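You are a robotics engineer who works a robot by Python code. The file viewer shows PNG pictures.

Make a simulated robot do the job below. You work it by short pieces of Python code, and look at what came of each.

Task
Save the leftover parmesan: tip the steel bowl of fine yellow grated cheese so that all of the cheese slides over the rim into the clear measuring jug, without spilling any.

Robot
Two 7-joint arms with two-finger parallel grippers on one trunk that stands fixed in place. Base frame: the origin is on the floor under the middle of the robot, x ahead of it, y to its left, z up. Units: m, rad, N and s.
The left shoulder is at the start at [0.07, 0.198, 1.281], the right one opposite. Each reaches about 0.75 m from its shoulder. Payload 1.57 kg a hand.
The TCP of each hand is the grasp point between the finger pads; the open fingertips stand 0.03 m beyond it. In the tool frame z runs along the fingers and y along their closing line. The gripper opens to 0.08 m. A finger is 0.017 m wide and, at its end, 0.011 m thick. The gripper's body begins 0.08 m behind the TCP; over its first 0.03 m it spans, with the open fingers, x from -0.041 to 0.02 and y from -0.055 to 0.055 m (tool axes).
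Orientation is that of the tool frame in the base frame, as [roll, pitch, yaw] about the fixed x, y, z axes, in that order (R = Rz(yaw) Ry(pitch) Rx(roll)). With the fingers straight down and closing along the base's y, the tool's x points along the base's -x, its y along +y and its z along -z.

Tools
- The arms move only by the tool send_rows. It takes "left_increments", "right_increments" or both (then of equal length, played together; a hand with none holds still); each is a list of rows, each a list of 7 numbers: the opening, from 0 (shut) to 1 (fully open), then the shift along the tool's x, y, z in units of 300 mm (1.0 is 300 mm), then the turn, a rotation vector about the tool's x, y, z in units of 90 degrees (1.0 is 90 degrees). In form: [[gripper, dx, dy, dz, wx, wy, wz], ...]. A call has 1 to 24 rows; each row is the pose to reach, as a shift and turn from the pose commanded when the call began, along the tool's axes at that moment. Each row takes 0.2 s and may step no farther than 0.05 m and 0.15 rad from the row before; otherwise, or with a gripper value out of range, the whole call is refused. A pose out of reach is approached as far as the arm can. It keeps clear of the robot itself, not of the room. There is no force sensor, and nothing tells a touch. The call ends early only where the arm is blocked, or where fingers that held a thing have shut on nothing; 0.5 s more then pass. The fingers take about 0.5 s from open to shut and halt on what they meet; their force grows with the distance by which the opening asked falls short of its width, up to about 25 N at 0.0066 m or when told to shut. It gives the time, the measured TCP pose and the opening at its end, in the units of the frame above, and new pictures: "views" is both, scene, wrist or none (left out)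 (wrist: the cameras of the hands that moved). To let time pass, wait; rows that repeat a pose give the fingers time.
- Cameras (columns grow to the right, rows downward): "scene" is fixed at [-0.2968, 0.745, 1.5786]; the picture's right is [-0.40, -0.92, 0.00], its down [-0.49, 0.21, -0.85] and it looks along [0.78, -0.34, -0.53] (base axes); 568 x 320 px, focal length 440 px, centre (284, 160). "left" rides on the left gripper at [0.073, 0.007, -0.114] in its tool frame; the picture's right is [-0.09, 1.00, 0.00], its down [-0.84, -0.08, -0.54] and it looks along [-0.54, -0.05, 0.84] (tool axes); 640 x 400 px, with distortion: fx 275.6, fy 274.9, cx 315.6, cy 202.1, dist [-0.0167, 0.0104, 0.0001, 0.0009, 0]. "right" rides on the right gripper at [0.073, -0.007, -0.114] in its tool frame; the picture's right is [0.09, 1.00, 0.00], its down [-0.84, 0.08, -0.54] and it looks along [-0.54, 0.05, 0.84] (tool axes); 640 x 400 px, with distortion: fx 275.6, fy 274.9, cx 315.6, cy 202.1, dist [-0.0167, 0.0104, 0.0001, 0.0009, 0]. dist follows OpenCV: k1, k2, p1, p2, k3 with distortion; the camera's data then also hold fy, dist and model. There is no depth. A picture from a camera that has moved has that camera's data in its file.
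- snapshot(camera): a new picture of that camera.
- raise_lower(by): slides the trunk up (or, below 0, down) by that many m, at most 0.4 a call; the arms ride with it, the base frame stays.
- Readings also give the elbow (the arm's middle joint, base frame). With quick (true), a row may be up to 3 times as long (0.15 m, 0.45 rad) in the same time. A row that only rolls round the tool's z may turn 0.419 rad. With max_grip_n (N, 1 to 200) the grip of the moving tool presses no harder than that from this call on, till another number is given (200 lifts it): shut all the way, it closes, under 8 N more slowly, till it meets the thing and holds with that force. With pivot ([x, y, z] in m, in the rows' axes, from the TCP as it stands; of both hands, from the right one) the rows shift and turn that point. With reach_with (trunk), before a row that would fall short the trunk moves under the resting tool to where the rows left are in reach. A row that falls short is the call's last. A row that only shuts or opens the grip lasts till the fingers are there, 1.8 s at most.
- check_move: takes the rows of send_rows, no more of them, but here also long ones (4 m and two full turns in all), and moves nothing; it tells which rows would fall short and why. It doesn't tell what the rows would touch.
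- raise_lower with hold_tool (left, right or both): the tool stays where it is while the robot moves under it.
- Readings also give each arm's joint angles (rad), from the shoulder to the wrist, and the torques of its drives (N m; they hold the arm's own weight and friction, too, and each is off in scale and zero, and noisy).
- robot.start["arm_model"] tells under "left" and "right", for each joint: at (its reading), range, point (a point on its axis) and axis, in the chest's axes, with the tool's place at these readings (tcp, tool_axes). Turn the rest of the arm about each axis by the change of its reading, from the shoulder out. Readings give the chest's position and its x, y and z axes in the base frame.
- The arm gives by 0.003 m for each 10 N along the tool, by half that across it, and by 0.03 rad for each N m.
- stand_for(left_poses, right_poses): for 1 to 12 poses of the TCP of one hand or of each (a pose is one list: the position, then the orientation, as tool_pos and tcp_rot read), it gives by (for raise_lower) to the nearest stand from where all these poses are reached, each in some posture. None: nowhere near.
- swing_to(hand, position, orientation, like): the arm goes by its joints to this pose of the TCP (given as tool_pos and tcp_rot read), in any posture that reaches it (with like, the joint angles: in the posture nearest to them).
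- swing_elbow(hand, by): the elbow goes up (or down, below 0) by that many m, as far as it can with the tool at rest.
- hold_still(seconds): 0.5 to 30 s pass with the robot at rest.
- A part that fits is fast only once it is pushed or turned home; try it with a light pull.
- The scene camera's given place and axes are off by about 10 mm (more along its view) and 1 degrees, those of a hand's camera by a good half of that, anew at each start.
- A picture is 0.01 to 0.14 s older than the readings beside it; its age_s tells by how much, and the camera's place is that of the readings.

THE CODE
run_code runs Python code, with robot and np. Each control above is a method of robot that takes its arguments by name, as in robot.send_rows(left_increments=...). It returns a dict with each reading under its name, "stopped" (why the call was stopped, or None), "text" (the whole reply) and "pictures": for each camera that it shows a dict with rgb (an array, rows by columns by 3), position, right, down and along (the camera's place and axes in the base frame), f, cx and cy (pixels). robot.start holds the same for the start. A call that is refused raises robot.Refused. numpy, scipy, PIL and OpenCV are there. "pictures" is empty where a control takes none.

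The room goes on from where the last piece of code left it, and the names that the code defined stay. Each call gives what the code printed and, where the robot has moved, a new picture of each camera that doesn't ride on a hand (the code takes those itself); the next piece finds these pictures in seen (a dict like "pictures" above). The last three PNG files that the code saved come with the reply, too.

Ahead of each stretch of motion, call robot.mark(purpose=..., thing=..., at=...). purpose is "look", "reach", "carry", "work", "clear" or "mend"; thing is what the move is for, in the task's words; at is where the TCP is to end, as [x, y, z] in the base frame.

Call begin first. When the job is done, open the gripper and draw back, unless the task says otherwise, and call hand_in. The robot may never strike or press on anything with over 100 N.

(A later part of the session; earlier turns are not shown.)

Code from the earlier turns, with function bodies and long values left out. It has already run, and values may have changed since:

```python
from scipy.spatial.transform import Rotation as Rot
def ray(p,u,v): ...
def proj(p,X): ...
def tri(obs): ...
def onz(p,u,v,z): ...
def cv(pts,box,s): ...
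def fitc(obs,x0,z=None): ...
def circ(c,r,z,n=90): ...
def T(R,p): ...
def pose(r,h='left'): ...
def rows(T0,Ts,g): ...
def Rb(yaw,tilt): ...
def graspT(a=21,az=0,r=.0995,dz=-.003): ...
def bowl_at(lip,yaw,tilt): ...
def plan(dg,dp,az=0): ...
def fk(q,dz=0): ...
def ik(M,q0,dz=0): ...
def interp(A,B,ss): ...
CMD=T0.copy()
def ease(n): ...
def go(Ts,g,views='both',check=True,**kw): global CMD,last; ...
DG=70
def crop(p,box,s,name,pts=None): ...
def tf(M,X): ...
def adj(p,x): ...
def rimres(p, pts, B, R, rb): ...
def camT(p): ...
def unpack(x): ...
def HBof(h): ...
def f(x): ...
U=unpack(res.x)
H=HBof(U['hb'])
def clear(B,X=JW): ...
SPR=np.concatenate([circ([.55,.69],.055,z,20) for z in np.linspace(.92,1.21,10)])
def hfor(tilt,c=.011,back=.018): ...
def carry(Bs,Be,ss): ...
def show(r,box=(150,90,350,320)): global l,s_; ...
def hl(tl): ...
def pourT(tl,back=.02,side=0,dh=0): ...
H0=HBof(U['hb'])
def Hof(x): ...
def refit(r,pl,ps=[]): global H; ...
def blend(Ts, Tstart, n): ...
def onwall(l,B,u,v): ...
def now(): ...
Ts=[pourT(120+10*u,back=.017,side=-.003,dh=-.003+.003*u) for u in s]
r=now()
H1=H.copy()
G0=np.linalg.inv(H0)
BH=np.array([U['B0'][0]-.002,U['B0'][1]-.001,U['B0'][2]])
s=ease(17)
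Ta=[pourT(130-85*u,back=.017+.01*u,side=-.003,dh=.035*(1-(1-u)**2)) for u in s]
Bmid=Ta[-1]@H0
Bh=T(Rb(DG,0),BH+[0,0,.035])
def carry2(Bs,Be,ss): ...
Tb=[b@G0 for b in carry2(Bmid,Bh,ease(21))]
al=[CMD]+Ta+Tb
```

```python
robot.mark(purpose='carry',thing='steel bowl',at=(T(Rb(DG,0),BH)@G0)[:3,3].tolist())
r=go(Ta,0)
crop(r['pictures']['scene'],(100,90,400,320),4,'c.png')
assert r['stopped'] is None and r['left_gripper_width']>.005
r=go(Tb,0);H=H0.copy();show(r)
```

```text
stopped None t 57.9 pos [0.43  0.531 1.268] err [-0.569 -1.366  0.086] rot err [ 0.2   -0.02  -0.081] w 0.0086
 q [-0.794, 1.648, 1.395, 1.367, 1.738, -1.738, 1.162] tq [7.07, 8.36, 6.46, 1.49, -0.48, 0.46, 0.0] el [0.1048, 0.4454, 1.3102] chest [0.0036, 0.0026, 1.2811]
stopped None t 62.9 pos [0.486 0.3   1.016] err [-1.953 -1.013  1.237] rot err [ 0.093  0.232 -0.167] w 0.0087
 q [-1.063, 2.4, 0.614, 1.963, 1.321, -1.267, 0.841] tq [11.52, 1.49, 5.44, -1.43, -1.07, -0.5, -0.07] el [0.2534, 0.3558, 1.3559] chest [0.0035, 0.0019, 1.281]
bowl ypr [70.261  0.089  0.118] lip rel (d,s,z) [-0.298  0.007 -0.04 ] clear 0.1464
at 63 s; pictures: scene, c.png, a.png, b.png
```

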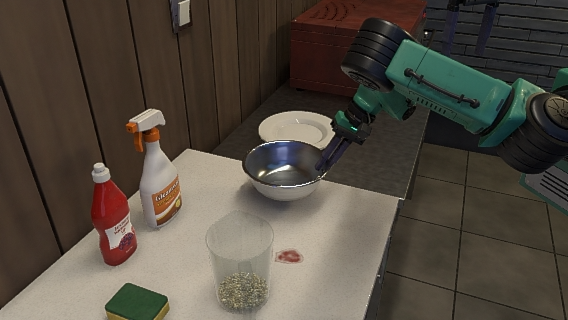

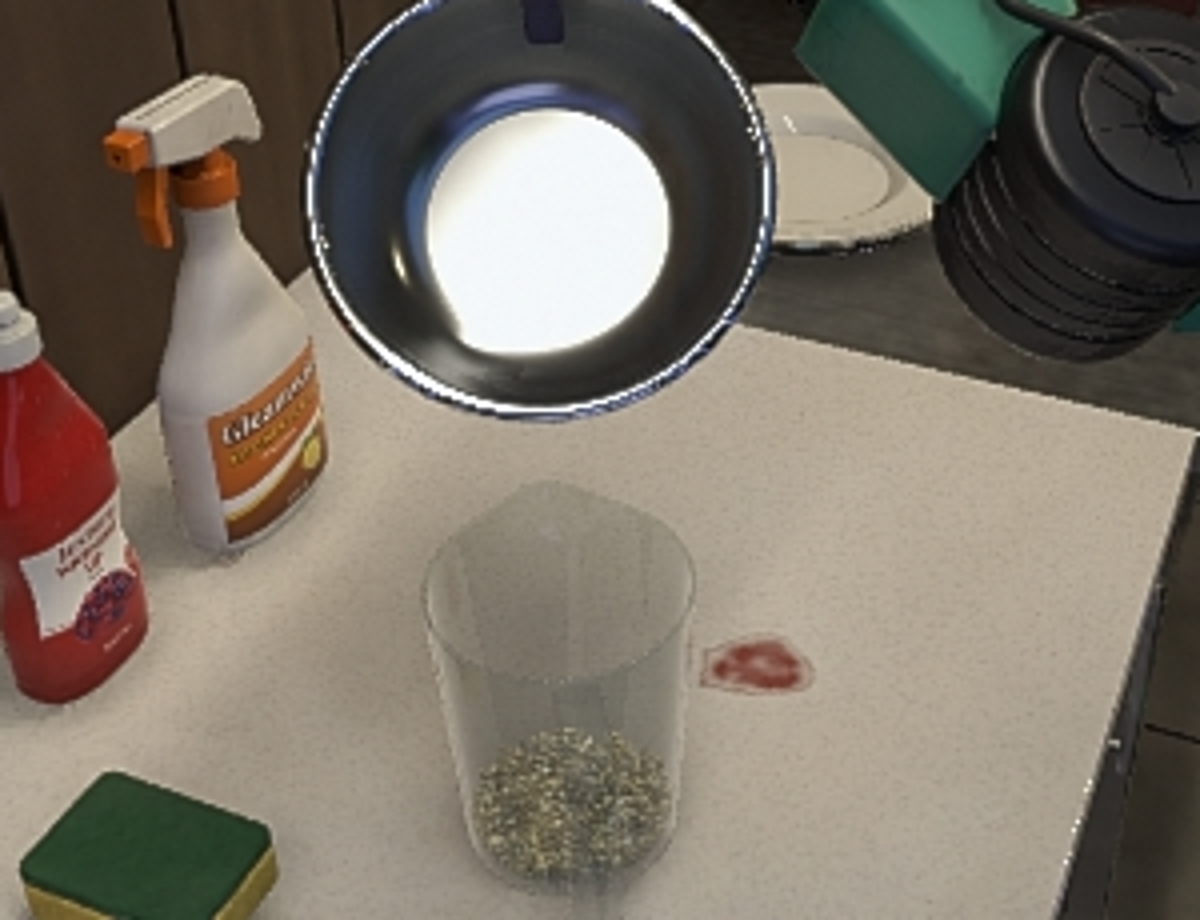

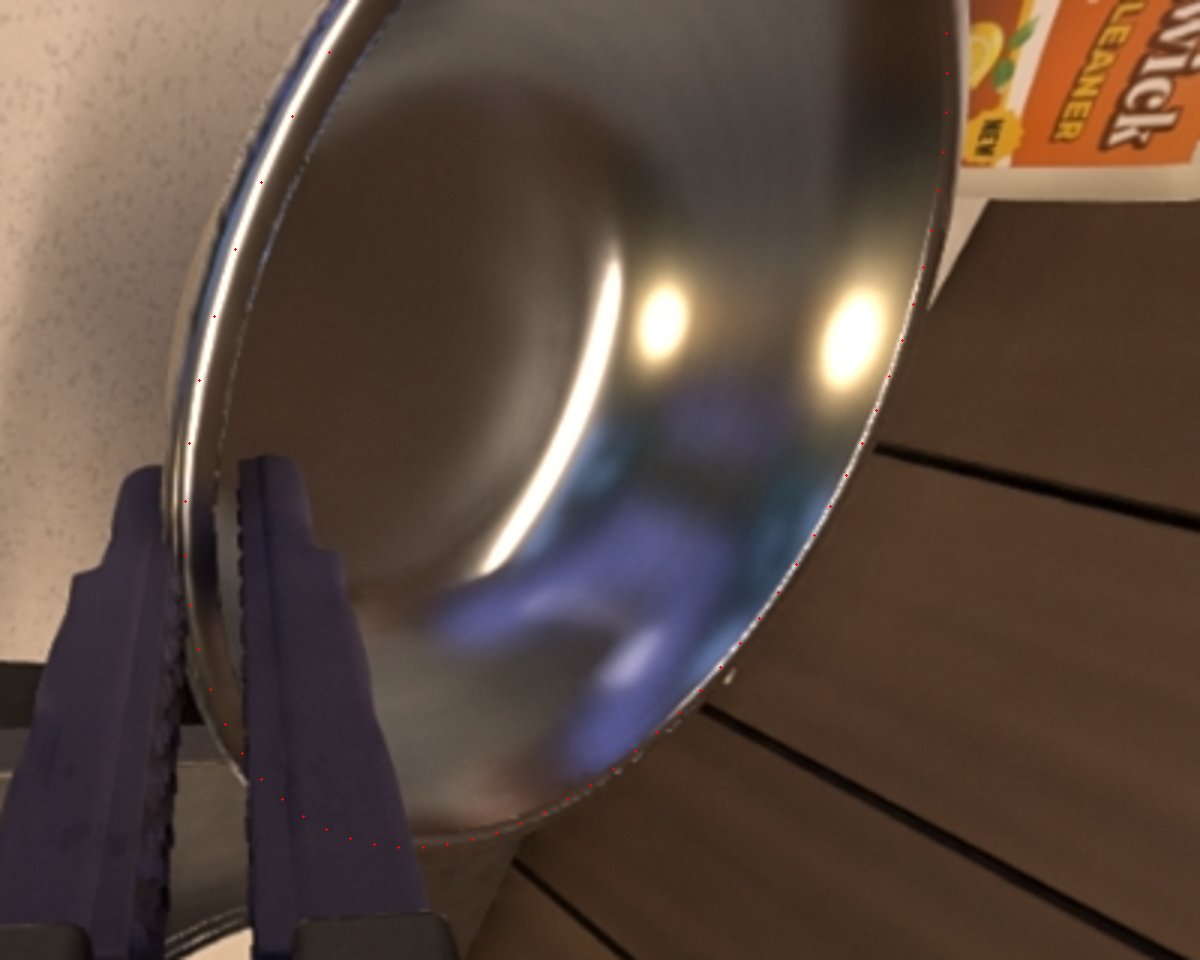

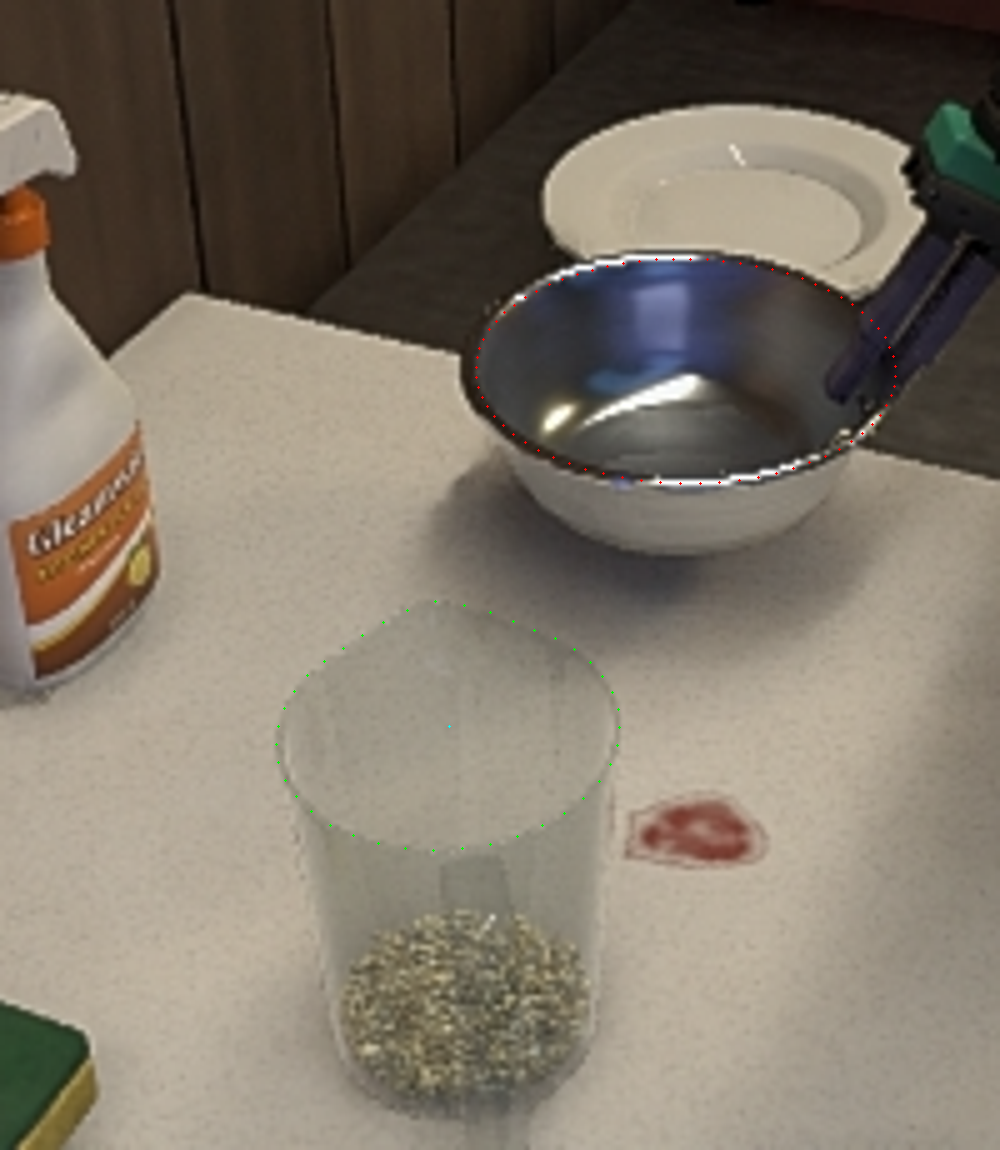

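```python
Te=CMD.copy();Te[2,3]=.9775;Te[:2,3]+=[.002,.001]
robot.mark(purpose='carry',thing='steel bowl',at=Te[:3,3].tolist())
r=go(interp(CMD,Te,1-(1-ease(6))**1.3),0)
assert r['stopped'] is None
s=ease(9)
Ts=[Te.copy()]
for u in s:
    M=Te@T(np.eye(3),[0,0,-.09*u]);M[:3,3]+=np.array([-.03,.02,.06])*u**2;Ts.append(M)
robot.mark(purpose='clear',thing='steel bowl',at=Ts[-1][:3,3].tolist())
r=go(Ts,[.45]+list(.45+.55*np.clip((s-.3)/.6,0,1)))
Sf=r['pictures']['scene']
crop(Sf,(60,100,420,320),4,'a.png',[(proj(adj(Sf,U['cS']),circ(U['B0'],U['R'],U['B0'][2],60)),(255,0,0))])
crop(r['pictures']['left'],(0,0,640,400),2,'b.png')
crop(robot.snapshot(camera='right')['pictures']['right'],(0,0,640,400),2,'c.png')
```

```text
stopped None t 64.5 pos [0.487 0.301 0.979] err [-2.553 -0.413  1.7  ] rot err [-0.249  0.268 -0.344] w 0.0087
 q [-1.169, 2.449, 0.592, 1.895, 1.264, -1.197, 0.894] tq [10.43, 1.95, 4.92, -1.21, -0.53, -0.01, -0.1] el [0.2666, 0.348, 1.3408] chest [0.0023, 0.0011, 1.2812]
stopped None t 67.4 pos [0.444 0.279 1.115] err [-1.699 -0.878 -0.522] rot err [0.084 0.027 0.309] w 0.0785
 q [-0.74, 2.299, 0.677, 2.217, 1.518, -1.489, 0.81] tq [8.41, 3.09, 5.66, -2.22, -0.82, -0.35, -0.01] el [0.2056, 0.3727, 1.4011] chest [0.0027, 0.0007, 1.2806]
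at 67 s; pictures: scene, a.png, b.png, c.png
```

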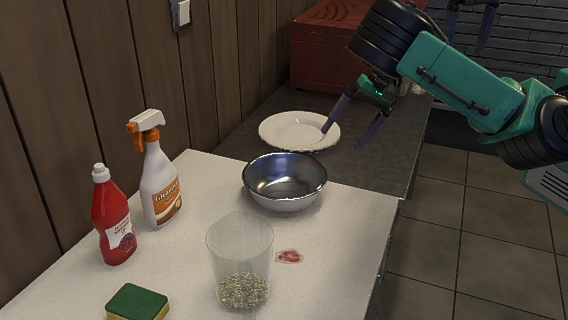

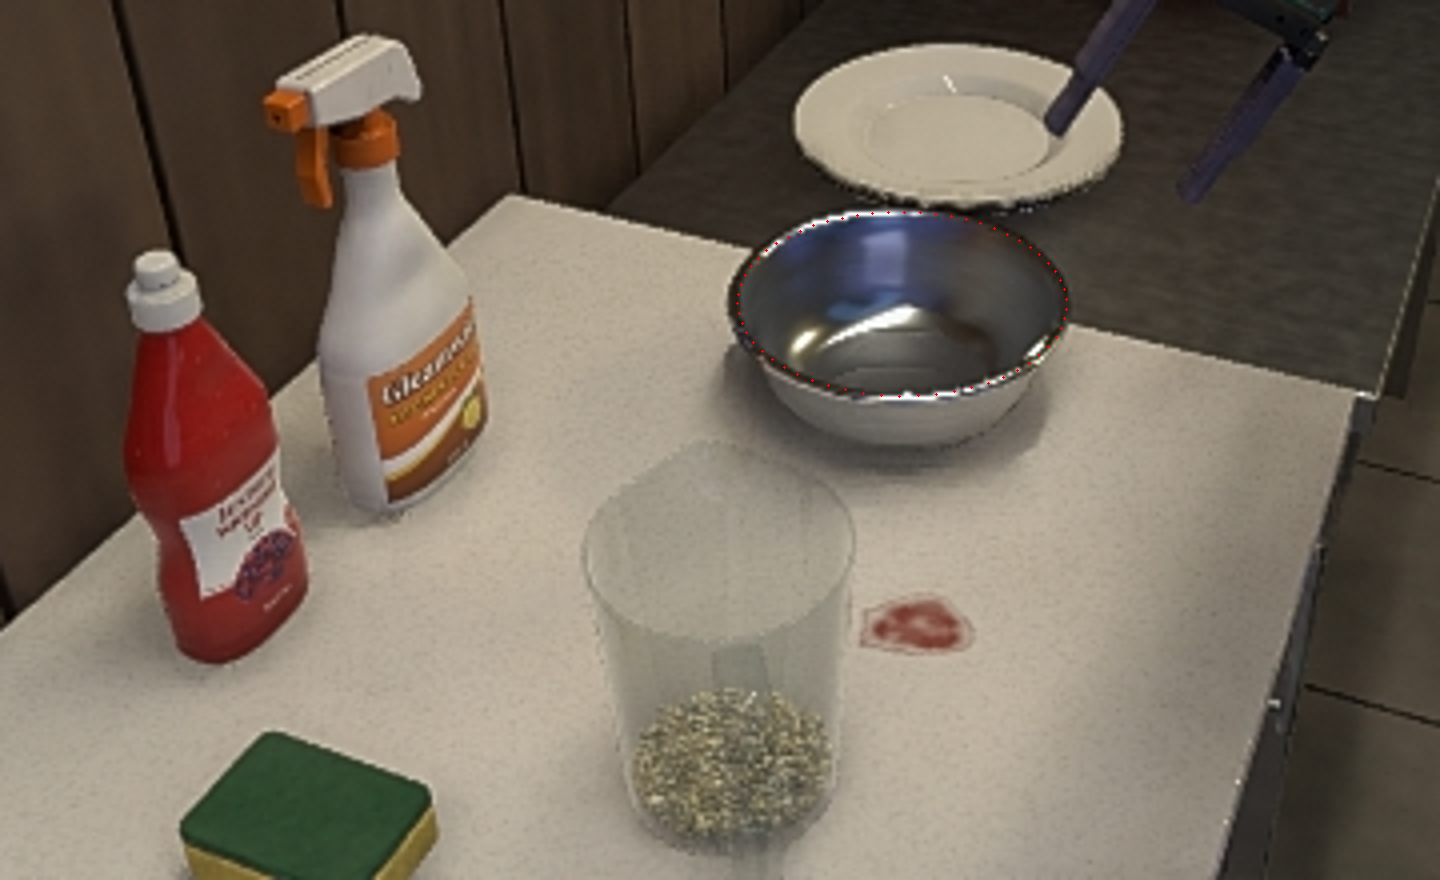

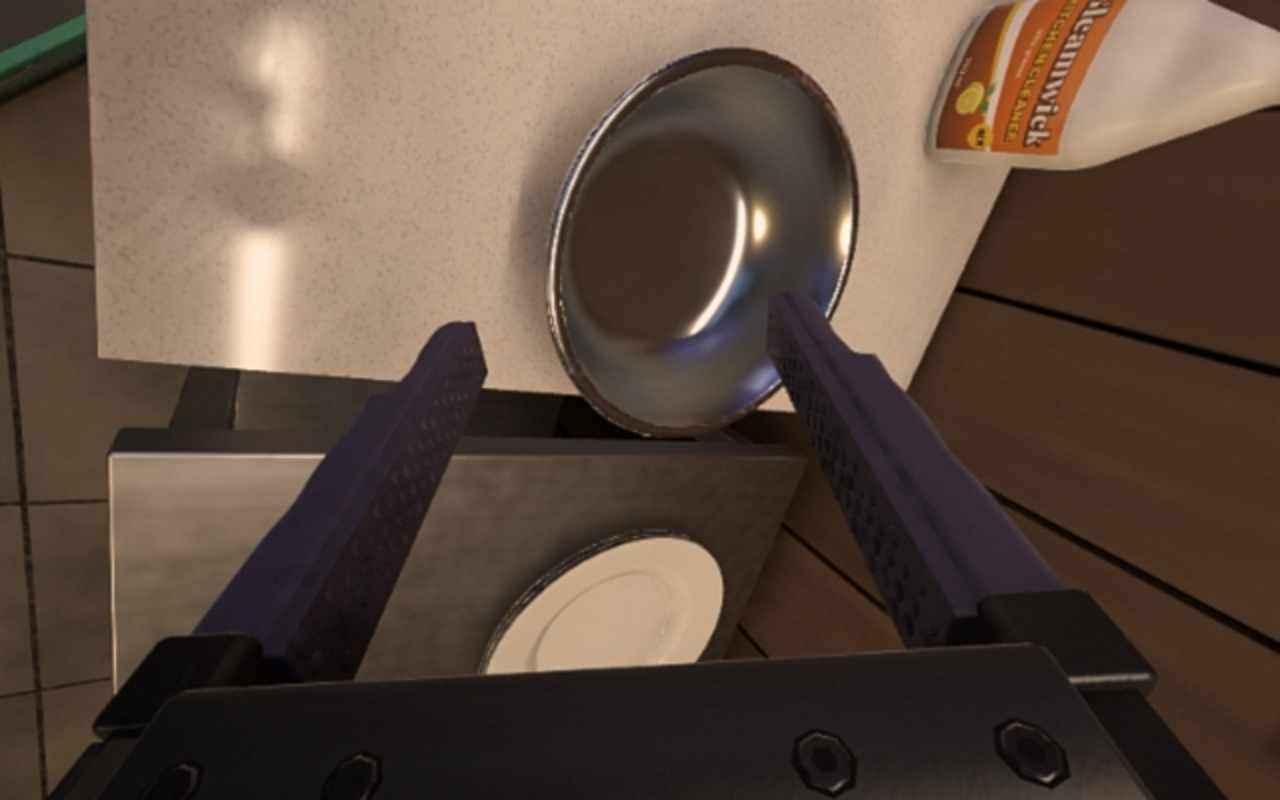

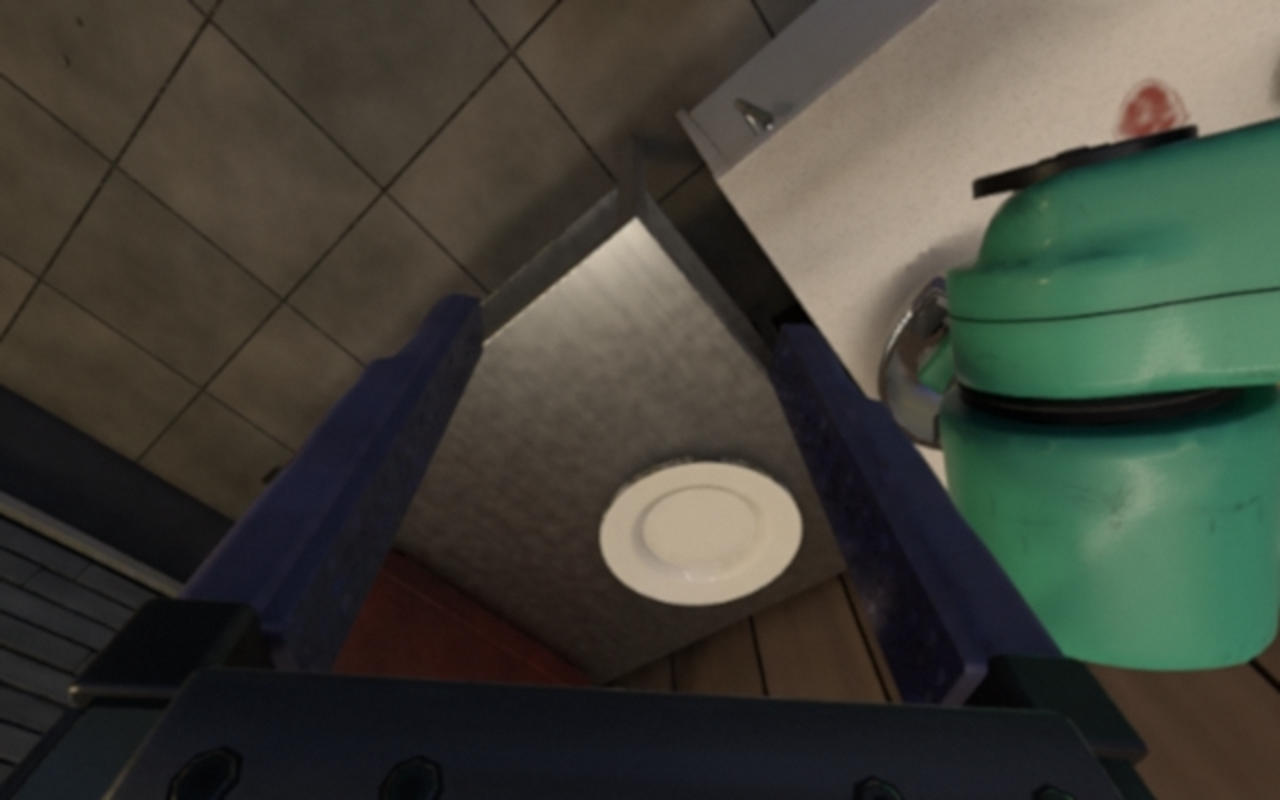

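Request:
hand_in()

```text
Handed in.
```

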